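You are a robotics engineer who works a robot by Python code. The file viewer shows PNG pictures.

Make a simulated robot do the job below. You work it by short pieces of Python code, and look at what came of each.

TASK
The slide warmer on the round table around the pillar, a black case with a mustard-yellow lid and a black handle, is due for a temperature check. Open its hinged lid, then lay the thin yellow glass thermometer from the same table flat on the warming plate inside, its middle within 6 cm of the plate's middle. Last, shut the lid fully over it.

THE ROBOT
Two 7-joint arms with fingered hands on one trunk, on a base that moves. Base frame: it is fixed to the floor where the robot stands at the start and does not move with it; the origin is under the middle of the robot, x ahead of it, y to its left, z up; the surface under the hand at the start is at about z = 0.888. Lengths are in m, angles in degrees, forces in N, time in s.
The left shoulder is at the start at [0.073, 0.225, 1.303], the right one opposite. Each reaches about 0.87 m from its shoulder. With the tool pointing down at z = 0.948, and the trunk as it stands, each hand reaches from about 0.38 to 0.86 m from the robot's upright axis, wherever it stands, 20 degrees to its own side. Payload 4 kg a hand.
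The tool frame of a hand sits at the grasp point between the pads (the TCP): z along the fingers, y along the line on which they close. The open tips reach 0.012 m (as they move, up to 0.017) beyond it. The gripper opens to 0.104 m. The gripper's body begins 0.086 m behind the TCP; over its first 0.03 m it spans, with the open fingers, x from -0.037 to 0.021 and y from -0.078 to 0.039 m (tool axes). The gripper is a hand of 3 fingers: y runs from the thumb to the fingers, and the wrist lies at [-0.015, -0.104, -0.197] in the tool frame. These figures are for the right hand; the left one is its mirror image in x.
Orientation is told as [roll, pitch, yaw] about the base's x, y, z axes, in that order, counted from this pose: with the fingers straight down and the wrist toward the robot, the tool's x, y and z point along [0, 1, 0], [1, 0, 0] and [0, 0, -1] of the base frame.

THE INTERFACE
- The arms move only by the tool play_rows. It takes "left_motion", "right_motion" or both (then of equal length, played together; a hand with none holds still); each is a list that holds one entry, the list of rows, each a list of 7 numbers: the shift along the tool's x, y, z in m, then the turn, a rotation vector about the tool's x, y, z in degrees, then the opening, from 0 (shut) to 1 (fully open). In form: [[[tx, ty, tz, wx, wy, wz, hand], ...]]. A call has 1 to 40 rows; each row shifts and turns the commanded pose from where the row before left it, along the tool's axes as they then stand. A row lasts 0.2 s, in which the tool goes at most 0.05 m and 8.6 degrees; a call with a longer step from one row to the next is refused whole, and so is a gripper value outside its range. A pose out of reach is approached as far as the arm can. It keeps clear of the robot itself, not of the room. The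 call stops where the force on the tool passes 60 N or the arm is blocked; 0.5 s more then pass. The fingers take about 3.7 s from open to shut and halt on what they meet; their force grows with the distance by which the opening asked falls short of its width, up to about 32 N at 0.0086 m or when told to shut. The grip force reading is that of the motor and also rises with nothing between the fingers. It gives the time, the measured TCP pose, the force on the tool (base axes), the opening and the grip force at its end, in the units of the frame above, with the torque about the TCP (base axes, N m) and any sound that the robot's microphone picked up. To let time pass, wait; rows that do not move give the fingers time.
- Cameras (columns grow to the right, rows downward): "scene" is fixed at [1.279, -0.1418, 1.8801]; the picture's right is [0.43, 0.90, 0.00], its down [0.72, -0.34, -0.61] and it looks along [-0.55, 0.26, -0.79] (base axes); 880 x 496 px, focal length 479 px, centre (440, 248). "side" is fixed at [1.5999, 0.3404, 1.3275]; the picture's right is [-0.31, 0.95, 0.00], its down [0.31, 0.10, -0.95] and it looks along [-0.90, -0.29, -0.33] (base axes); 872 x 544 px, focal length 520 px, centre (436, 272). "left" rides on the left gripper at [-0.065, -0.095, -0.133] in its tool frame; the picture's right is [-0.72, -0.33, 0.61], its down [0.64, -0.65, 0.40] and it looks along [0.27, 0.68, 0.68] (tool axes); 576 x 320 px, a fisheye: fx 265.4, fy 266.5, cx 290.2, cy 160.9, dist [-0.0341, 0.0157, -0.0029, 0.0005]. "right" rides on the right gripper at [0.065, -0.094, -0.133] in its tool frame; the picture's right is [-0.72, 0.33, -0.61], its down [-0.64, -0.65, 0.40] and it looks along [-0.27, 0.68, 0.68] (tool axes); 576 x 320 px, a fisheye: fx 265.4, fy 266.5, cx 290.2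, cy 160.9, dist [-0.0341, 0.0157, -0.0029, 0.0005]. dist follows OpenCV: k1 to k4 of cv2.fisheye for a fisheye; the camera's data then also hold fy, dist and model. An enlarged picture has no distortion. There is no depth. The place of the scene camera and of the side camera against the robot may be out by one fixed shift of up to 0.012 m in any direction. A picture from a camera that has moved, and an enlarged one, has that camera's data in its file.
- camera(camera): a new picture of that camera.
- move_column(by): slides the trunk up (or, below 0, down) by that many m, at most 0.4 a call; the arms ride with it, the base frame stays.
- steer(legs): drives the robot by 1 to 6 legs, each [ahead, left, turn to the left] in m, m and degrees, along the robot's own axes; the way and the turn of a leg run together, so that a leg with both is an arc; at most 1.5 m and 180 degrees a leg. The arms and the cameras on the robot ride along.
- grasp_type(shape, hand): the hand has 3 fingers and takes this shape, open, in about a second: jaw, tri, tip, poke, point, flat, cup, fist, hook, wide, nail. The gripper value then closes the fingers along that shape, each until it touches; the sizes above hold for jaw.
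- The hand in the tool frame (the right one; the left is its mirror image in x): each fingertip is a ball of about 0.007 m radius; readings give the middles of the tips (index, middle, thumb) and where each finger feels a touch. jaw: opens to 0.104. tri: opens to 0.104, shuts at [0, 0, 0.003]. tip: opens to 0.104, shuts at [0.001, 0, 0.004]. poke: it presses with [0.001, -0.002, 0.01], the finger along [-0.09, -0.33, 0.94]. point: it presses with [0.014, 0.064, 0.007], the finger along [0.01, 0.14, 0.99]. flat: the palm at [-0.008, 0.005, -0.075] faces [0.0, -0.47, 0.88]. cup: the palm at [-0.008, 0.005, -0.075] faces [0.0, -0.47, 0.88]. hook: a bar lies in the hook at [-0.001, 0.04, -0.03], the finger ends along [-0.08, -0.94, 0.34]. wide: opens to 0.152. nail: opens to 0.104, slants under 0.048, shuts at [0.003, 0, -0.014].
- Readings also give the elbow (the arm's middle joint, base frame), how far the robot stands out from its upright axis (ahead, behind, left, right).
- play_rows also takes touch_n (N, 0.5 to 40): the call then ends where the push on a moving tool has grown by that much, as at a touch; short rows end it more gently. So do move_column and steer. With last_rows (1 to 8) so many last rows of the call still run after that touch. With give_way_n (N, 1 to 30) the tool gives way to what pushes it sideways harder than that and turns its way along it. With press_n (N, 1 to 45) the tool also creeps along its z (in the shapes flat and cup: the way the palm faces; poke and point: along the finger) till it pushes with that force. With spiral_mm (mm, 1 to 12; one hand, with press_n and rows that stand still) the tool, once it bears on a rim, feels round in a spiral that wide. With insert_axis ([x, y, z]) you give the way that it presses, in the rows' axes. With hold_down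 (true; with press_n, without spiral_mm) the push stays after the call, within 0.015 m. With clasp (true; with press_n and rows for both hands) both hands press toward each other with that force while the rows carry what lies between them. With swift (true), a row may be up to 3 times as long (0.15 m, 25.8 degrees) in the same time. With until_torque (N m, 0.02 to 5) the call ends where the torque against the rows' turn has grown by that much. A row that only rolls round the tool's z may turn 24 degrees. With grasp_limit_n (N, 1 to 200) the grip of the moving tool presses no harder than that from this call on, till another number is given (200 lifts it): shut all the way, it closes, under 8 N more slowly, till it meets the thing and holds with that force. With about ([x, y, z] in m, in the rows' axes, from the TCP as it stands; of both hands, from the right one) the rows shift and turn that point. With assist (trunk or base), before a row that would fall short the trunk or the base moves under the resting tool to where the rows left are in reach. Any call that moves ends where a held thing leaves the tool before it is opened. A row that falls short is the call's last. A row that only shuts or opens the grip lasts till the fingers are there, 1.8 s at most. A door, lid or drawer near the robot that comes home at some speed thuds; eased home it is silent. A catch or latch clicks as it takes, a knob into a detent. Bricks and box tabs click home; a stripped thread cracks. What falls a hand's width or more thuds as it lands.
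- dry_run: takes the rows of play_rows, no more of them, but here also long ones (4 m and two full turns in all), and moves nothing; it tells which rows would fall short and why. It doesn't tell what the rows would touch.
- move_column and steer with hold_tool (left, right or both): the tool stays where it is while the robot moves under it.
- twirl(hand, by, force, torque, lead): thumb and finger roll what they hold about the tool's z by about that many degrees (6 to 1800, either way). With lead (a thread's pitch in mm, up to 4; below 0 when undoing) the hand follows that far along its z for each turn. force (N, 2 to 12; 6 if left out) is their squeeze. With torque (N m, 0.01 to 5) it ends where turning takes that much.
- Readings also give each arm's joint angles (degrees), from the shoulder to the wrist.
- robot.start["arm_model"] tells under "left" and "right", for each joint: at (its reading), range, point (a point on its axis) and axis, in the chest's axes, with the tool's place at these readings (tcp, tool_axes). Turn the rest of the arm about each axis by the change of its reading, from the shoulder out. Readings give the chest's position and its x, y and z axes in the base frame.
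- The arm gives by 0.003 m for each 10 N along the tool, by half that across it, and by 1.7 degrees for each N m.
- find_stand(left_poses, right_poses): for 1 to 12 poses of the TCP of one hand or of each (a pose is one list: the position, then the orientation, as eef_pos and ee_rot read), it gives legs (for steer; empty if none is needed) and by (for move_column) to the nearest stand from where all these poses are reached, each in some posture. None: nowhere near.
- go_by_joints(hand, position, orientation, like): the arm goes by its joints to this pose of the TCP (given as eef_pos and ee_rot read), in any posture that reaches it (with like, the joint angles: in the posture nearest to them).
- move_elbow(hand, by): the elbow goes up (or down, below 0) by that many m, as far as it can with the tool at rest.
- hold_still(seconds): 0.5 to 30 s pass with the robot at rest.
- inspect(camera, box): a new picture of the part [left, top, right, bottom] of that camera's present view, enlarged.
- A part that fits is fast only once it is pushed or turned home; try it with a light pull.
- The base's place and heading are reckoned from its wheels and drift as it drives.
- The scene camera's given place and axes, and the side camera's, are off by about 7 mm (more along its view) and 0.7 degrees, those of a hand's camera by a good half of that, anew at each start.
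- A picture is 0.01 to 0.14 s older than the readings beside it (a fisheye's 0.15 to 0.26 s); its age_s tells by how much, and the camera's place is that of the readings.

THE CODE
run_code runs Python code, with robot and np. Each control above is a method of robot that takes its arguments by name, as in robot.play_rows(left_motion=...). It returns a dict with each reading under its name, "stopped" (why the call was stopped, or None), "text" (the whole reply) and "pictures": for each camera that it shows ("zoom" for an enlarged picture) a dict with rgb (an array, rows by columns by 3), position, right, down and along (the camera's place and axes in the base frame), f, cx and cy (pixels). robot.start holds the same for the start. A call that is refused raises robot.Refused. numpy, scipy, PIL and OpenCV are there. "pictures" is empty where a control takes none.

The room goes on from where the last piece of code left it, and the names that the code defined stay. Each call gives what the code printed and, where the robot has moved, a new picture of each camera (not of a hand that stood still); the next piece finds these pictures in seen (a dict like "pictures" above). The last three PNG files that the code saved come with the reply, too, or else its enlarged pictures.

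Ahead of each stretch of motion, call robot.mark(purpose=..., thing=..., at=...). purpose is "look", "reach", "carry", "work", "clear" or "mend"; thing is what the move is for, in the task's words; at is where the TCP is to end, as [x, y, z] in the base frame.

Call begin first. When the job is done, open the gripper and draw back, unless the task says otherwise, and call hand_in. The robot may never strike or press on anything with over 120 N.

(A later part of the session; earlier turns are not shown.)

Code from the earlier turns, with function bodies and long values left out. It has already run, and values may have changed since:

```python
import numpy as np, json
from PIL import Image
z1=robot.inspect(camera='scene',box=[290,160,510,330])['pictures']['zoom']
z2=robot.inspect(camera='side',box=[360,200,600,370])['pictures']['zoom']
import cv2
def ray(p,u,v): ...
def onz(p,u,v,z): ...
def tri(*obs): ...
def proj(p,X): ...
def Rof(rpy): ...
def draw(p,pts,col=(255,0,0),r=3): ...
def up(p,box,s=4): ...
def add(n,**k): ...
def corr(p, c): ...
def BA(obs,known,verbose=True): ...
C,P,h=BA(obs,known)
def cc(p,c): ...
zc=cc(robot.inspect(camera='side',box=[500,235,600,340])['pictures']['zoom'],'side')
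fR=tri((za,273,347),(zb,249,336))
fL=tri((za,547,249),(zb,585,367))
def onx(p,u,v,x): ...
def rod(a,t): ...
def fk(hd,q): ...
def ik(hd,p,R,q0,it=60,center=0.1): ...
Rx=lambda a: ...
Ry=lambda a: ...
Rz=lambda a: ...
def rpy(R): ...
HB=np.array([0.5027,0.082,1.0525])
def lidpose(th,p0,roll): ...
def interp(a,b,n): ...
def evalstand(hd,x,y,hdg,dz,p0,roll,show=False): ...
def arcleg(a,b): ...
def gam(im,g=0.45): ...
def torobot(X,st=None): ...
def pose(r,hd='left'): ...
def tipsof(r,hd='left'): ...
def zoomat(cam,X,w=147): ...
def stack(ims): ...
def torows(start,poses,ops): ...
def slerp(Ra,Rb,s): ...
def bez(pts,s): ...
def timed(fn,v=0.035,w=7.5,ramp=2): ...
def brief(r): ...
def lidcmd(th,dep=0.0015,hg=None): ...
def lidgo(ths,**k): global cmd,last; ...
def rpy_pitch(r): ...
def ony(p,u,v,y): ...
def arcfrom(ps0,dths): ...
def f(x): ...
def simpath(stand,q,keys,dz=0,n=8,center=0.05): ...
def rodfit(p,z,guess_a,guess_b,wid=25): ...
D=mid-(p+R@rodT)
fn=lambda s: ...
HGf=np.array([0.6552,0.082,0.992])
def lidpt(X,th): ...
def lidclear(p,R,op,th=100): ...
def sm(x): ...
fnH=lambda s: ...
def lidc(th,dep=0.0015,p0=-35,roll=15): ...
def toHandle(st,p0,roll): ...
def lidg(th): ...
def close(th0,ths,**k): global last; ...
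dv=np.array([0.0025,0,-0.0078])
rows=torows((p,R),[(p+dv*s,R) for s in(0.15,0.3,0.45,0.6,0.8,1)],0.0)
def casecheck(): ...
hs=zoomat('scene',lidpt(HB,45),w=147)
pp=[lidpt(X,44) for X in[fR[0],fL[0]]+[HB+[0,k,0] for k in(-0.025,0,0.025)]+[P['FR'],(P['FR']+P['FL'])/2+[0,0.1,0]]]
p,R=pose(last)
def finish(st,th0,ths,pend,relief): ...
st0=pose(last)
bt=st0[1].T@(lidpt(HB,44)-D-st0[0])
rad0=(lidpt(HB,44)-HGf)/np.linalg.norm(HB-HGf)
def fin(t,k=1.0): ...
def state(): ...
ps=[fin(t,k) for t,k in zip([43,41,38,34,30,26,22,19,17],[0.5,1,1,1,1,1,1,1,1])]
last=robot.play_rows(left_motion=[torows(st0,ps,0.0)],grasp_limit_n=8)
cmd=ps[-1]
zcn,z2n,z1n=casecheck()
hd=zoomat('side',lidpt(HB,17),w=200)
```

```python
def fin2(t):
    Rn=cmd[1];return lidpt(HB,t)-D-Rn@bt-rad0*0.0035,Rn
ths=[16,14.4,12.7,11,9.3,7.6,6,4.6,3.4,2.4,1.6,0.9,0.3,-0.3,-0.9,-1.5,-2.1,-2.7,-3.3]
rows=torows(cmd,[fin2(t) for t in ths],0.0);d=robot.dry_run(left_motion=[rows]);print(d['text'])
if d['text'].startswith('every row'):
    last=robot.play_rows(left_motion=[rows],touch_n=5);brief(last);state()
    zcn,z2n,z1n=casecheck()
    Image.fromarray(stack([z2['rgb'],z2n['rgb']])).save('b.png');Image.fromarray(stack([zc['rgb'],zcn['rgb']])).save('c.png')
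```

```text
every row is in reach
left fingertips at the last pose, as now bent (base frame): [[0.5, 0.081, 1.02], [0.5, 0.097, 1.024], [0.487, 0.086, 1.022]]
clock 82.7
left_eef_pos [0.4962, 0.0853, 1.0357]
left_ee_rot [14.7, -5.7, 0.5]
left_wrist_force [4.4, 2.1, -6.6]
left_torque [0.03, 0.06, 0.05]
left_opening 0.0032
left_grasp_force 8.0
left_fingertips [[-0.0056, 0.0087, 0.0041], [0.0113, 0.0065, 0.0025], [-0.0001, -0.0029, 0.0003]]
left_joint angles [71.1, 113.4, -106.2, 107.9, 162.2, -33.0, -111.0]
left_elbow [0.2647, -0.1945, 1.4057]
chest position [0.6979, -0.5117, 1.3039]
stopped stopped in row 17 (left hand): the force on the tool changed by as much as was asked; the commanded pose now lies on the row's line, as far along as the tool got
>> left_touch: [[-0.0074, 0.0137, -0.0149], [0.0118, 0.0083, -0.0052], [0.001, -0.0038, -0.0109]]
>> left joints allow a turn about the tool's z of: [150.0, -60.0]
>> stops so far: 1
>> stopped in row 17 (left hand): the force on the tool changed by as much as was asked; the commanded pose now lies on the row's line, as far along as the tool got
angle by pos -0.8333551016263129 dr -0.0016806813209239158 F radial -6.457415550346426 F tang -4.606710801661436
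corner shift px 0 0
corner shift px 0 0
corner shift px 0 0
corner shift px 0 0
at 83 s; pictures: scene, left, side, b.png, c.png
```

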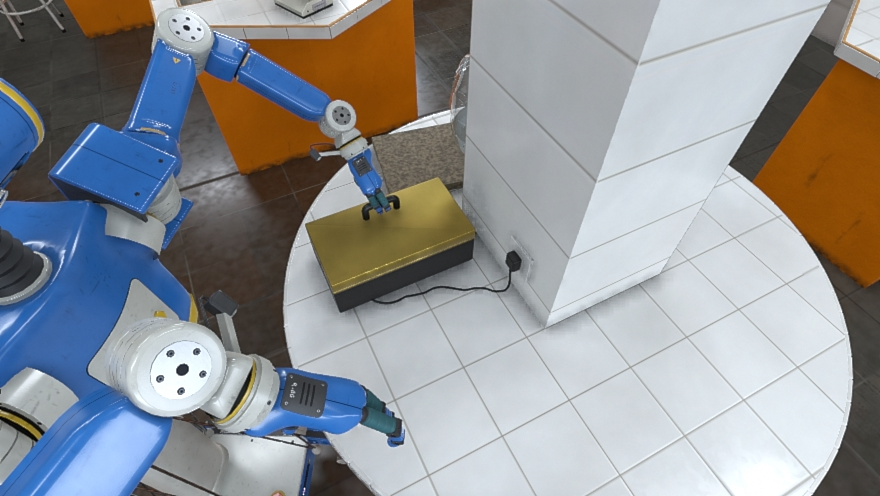

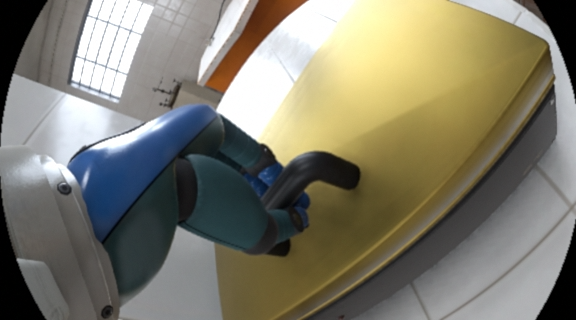

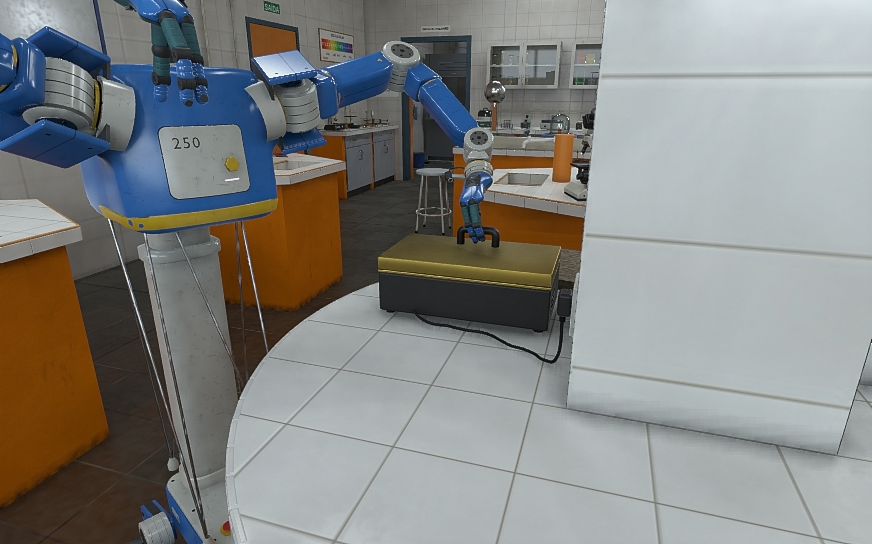

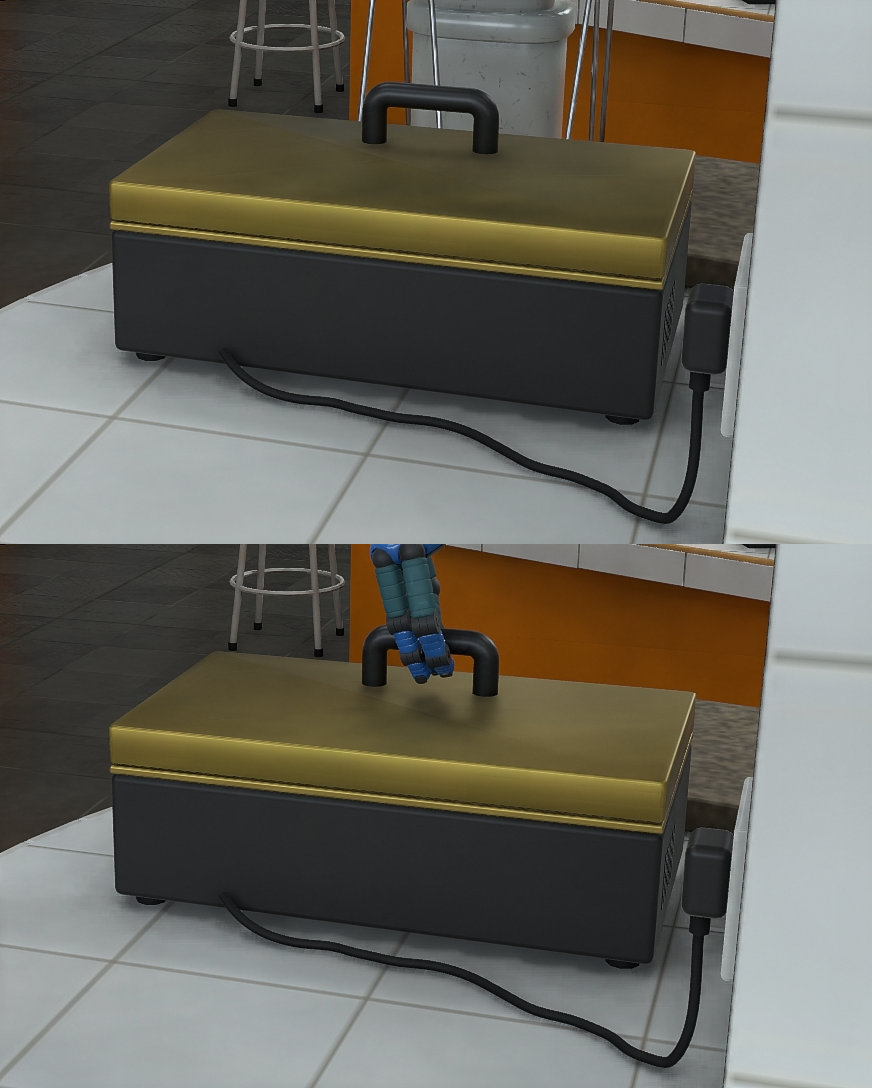

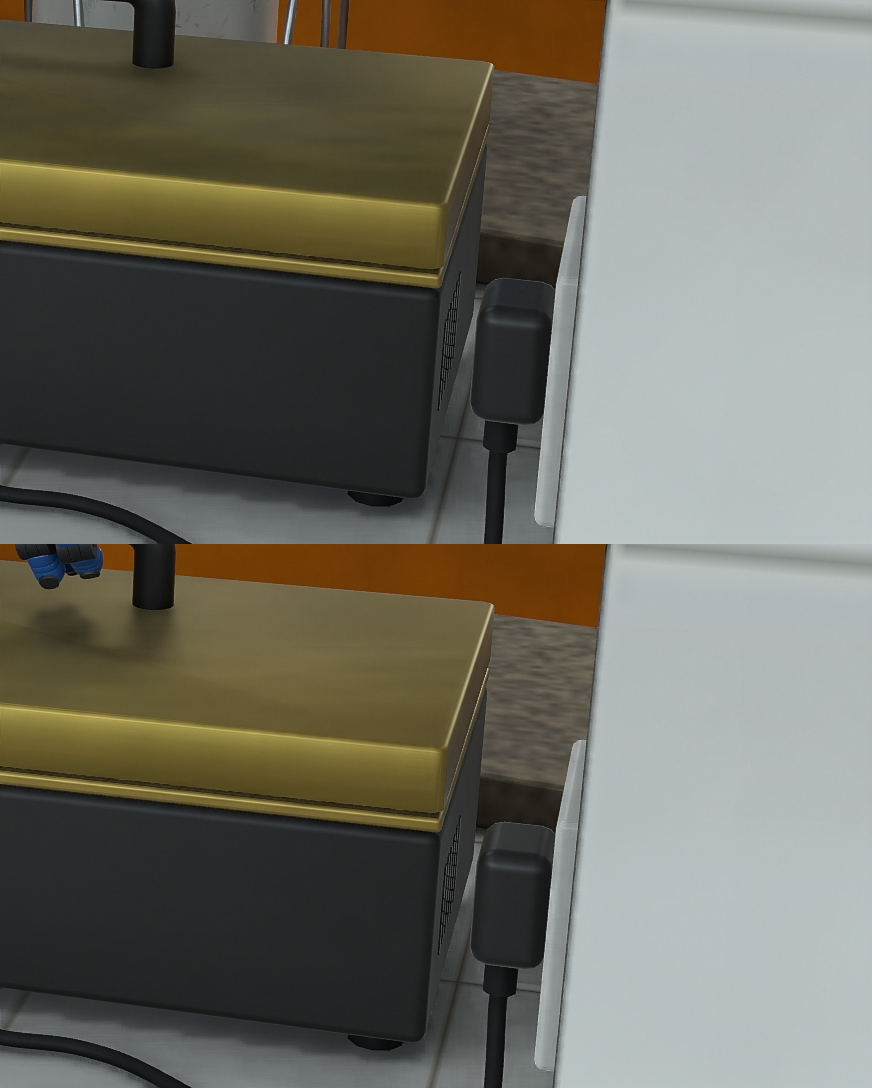

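```python
p,R=pose(last);dv=np.array([0.0012,0,-0.0055])
rows=torows((p,R),[(p+dv*s,R) for s in(0.25,0.5,0.75,1)],0.0);print(robot.dry_run(left_motion=[rows])['text'])
last=robot.play_rows(left_motion=[rows]);brief(last);state()
zcn,z2n,z1n=casecheck()
def lidcheck():
    for a,b,(x,y) in[(zc,zcn,(470,70)),(zc,zcn,(155,62)),(z2,z2n,(485,148))]:
        t=cv2.Sobel(cv2.cvtColor(a['rgb'],cv2.COLOR_RGB2GRAY).astype(np.float32),-1,0,1)[y-14:y+14,x-24:x+24];m=cv2.matchTemplate(cv2.Sobel(cv2.cvtColor(b['rgb'],cv2.COLOR_RGB2GRAY).astype(np.float32),-1,0,1)[y-24:y+24,x-34:x+34],t,cv2.TM_CCOEFF_NORMED);l=cv2.minMaxLoc(m)[3];print('lid shift px',l[0]-10,l[1]-10)
    Image.fromarray(cv2.resize(np.hstack([zc['rgb'][20:300,360:540],zcn['rgb'][20:300,360:540]]),None,fx=3,fy=3,interpolation=cv2.INTER_CUBIC)).save('c.png')
lidcheck()
```

```text
every row is in reach
left fingertips at the last pose, as now bent (base frame): [[0.506, 0.081, 1.024], [0.504, 0.097, 1.029], [0.494, 0.086, 1.027]]
clock 84.0
left_eef_pos [0.4973, 0.0849, 1.0341]
left_ee_rot [14.9, -5.9, 0.4]
left_wrist_force [1.9, -1.0, -1.0]
left_torque [-0.01, 0.03, 0.06]
left_opening 0.0025
left_grasp_force 8.1
left_fingertips [[-0.0056, 0.0077, 0.006], [0.0113, 0.0065, 0.0025], [0.0, -0.0042, 0.0008]]
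left_joint angles [70.9, 112.8, -106.5, 107.5, 163.2, -32.6, -112.1]
left_elbow [0.2694, -0.195, 1.4048]
chest position [0.6982, -0.513, 1.3027]
stopped None
>> left_touch: [[-0.0073, 0.0107, -0.0171], -, [0.0002, -0.0037, -0.0114]]
>> left joints allow a turn about the tool's z of: [150.0, -60.0]
>> stops so far: 1
angle by pos -1.230274425717055 dr -0.0032228932224484252 F radial -2.129451036604316 F tang -0.2746603042028536
corner shift px 0 0
corner shift px 0 0
corner shift px 0 0
corner shift px 0 0
lid shift px 0 0
lid shift px 0 0
lid shift px 0 0
at 84 s; pictures: scene, side, c.png
```

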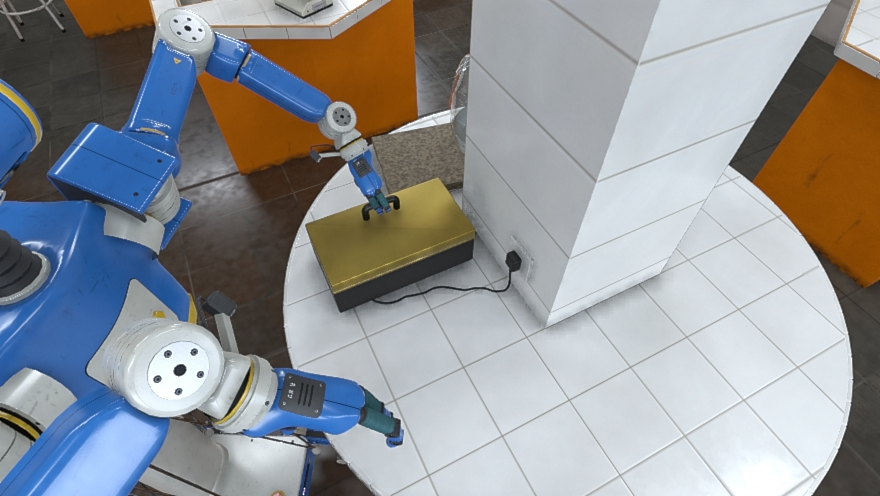

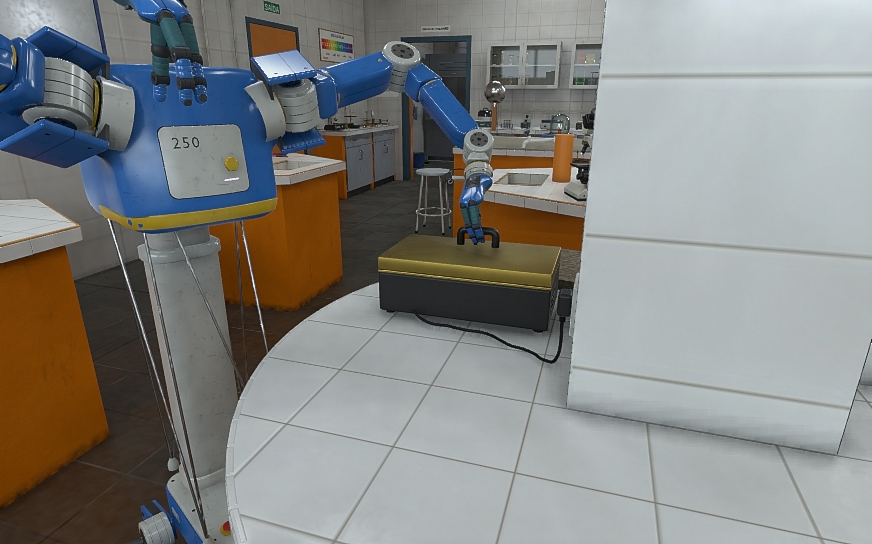

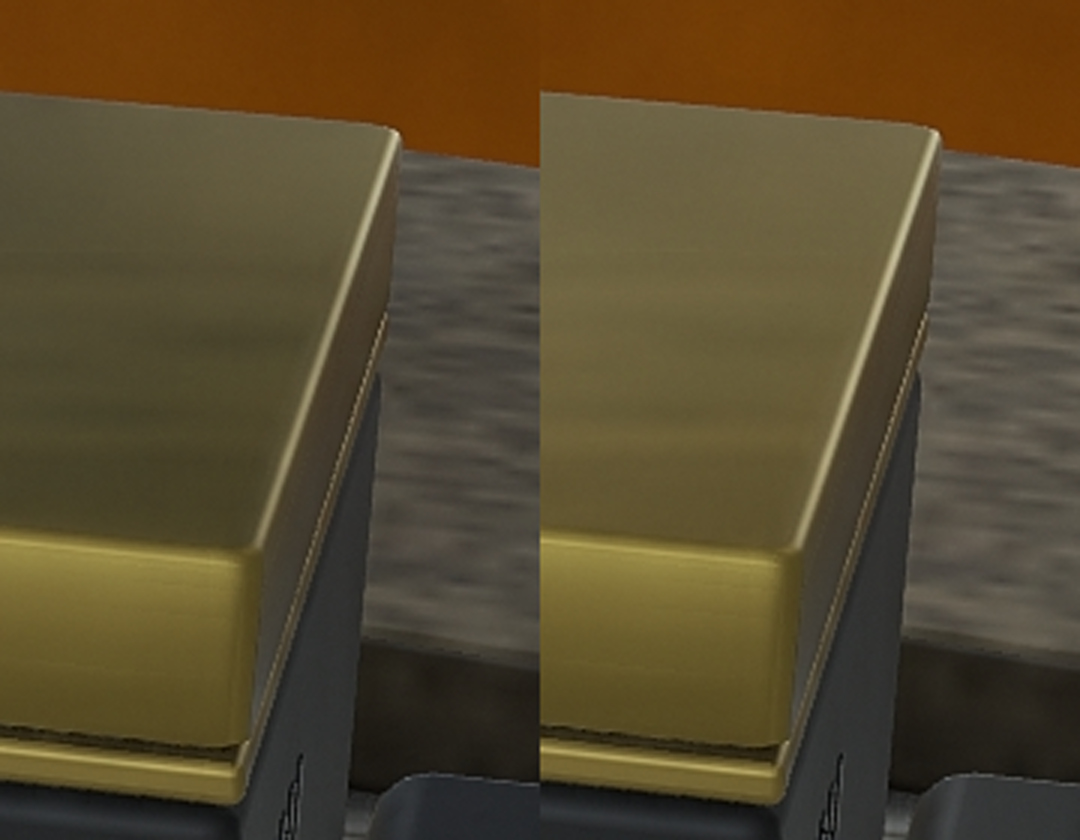

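```python
st=pose(last);tg=np.array([0.47,0.02,1.22]);Rt=Rof([5,5,10])
fn=lambda s:(bez([st[0],st[0]-0.10*st[1][:,2],tg],s),slerp(st[1],Rt,sm((s-0.15)/0.85)))
ps,s=timed(fn,v=0.03,w=5,ramp=3)
rows=[[0,0,0,0,0,0,0.18],[0,0,0,0,0,0,0.36]]+torows(st,ps,np.linspace(0.42,1,len(ps)))
d=robot.dry_run(left_motion=[rows]);print(len(rows),d['text'])
if d['text'].startswith('every row'):
    robot.mark(purpose='clear',thing='handle of the slide warmer lid',at=[float(v) for v in tg])
    last=robot.play_rows(left_motion=[rows]);brief(last)
    zcn,z2n,z1n=casecheck();lidcheck()
    Image.fromarray(stack([z1['rgb'],z1n['rgb']])).save('a.png')
    Image.fromarray(up(robot.camera(camera='left')['pictures']['left'],[200,0,576,320],3)['rgb']).save('b.png')
```

```text
12 every row is in reach
left fingertips at the last pose, as now bent (base frame): [[0.477, 0.016, 1.208], [0.474, 0.033, 1.212], [0.466, 0.02, 1.214]]
clock 88.8
left_eef_pos [0.4699, 0.0203, 1.215]
left_ee_rot [5.1, 4.9, 10.0]
left_wrist_force [0.2, 0.7, -0.9]
left_torque [-0.03, -0.04, -0.04]
left_opening 0.0981
left_grasp_force 0.1
left_fingertips [[-0.0059, 0.0571, 0.0031], [0.0117, 0.0587, 0.0045], [0.0002, -0.0599, 0.0029]]
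left_joint angles [69.6, 132.2, -74.2, 117.3, 138.5, -60.7, -61.1]
left_elbow [0.2567, -0.2925, 1.4502]
chest position [0.6969, -0.5126, 1.3026]
stopped None
>> left joints allow a turn about the tool's z of: [100.0, -210.0]
>> stops so far: 1
corner shift px 0 0
corner shift px 0 0
corner shift px 0 0
corner shift px 0 0
lid shift px 0 0
lid shift px 0 0
lid shift px 0 0
at 89 s; pictures: scene, left, side, c.png, a.png, b.png
```

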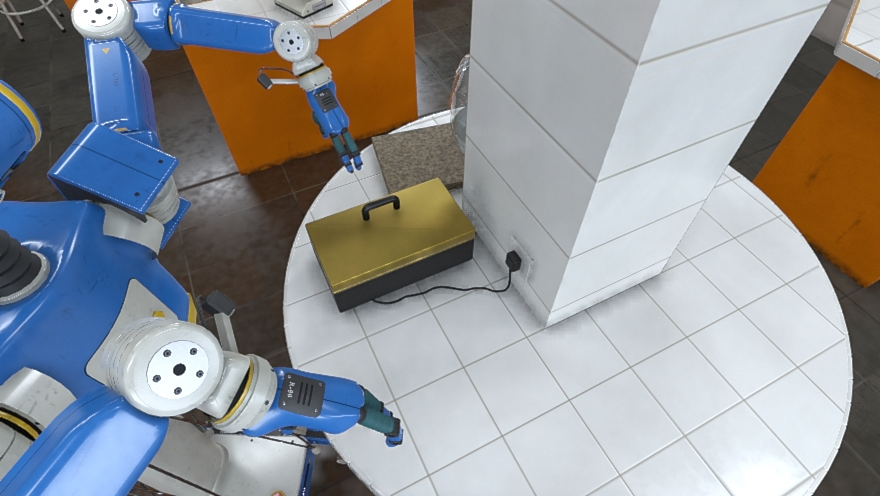

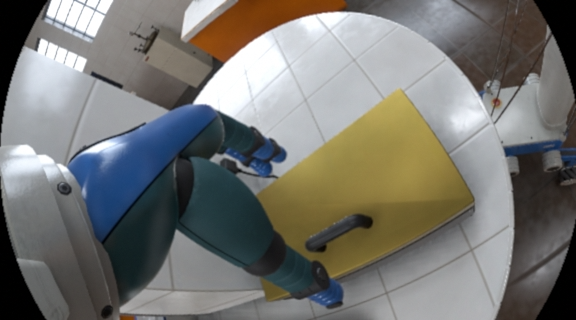

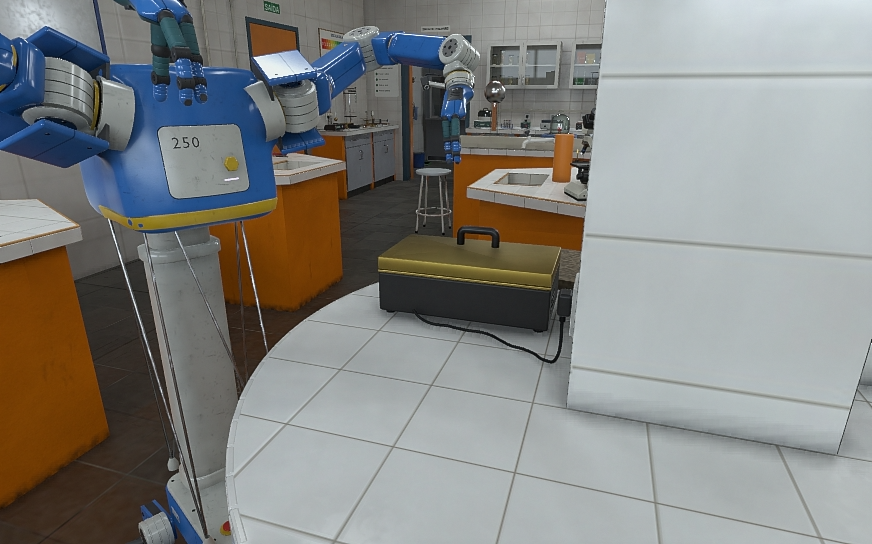

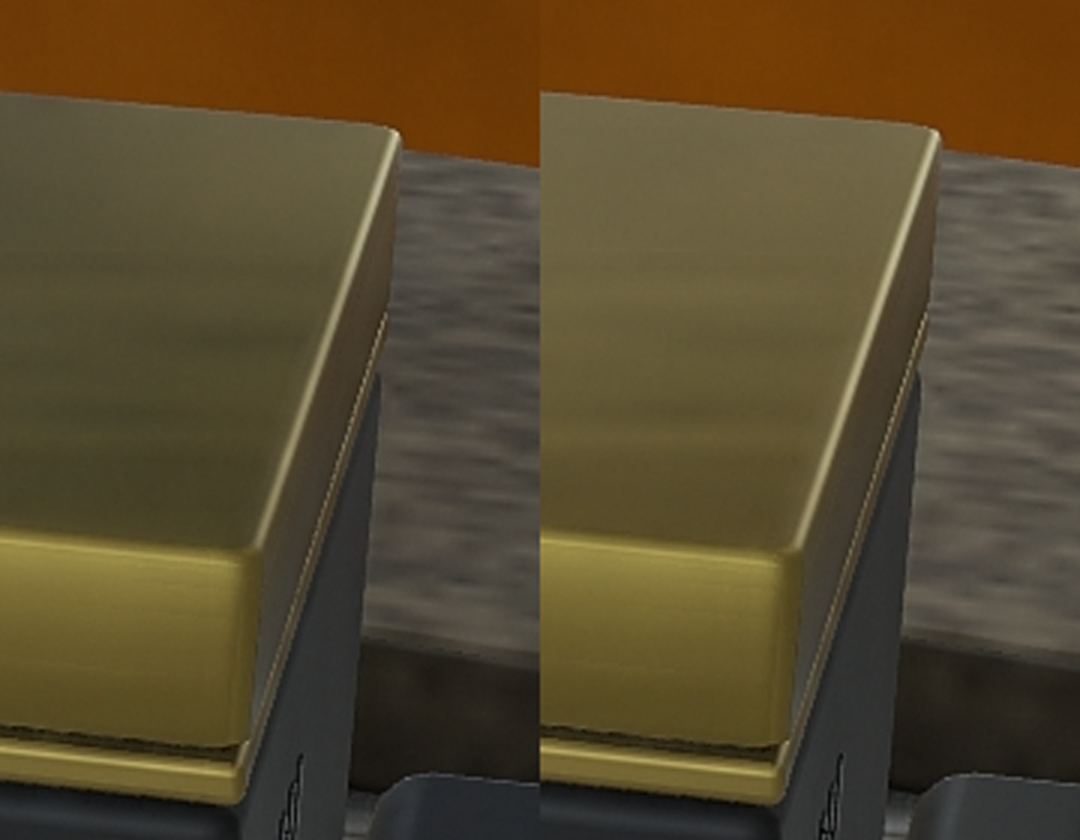

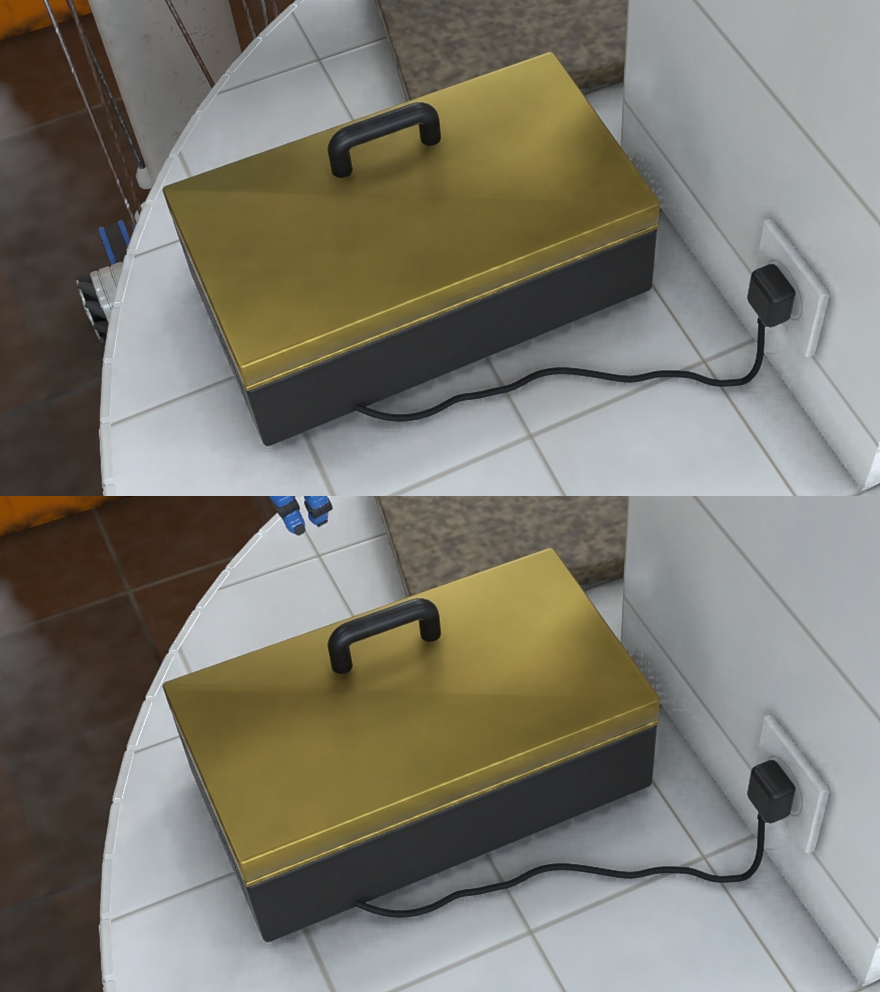

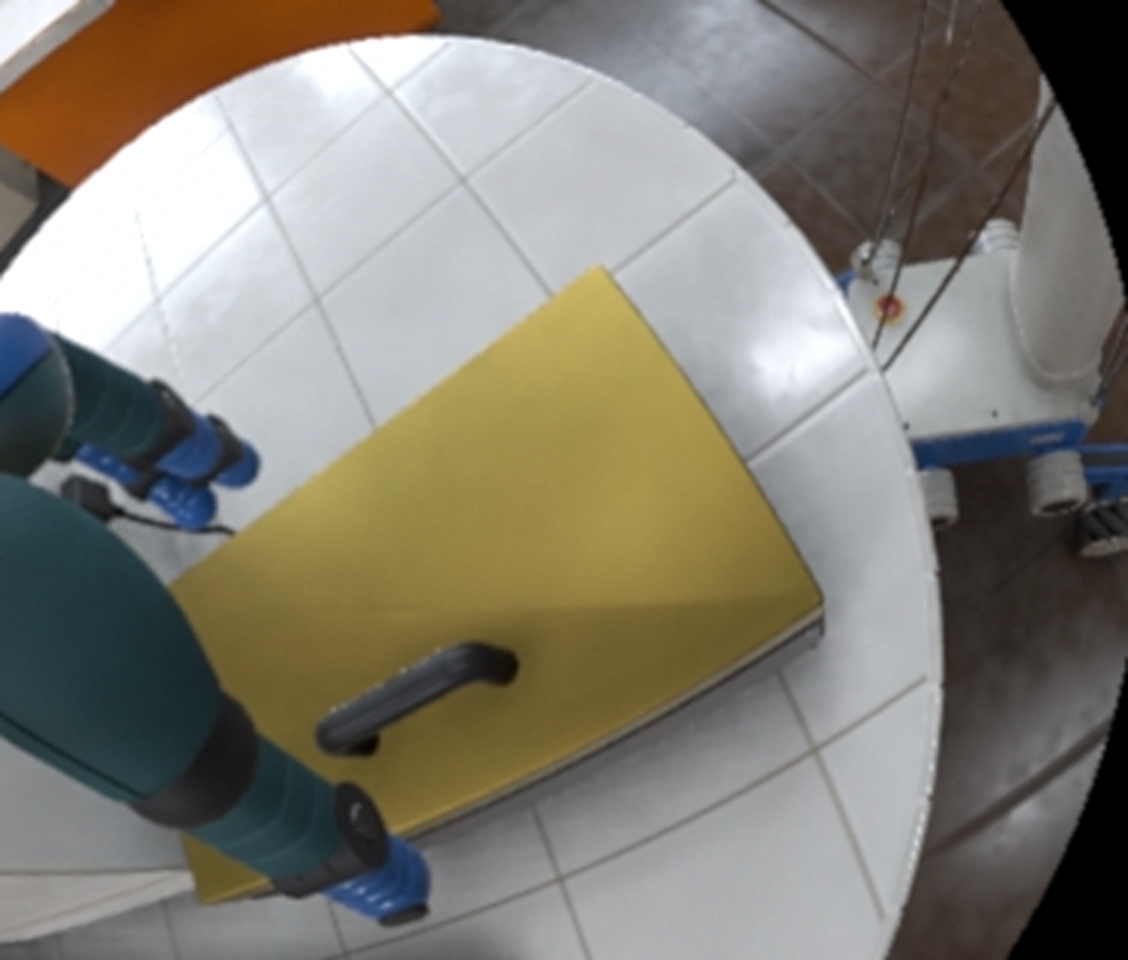

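Request:
hand_in()

```text
Handed in.
```

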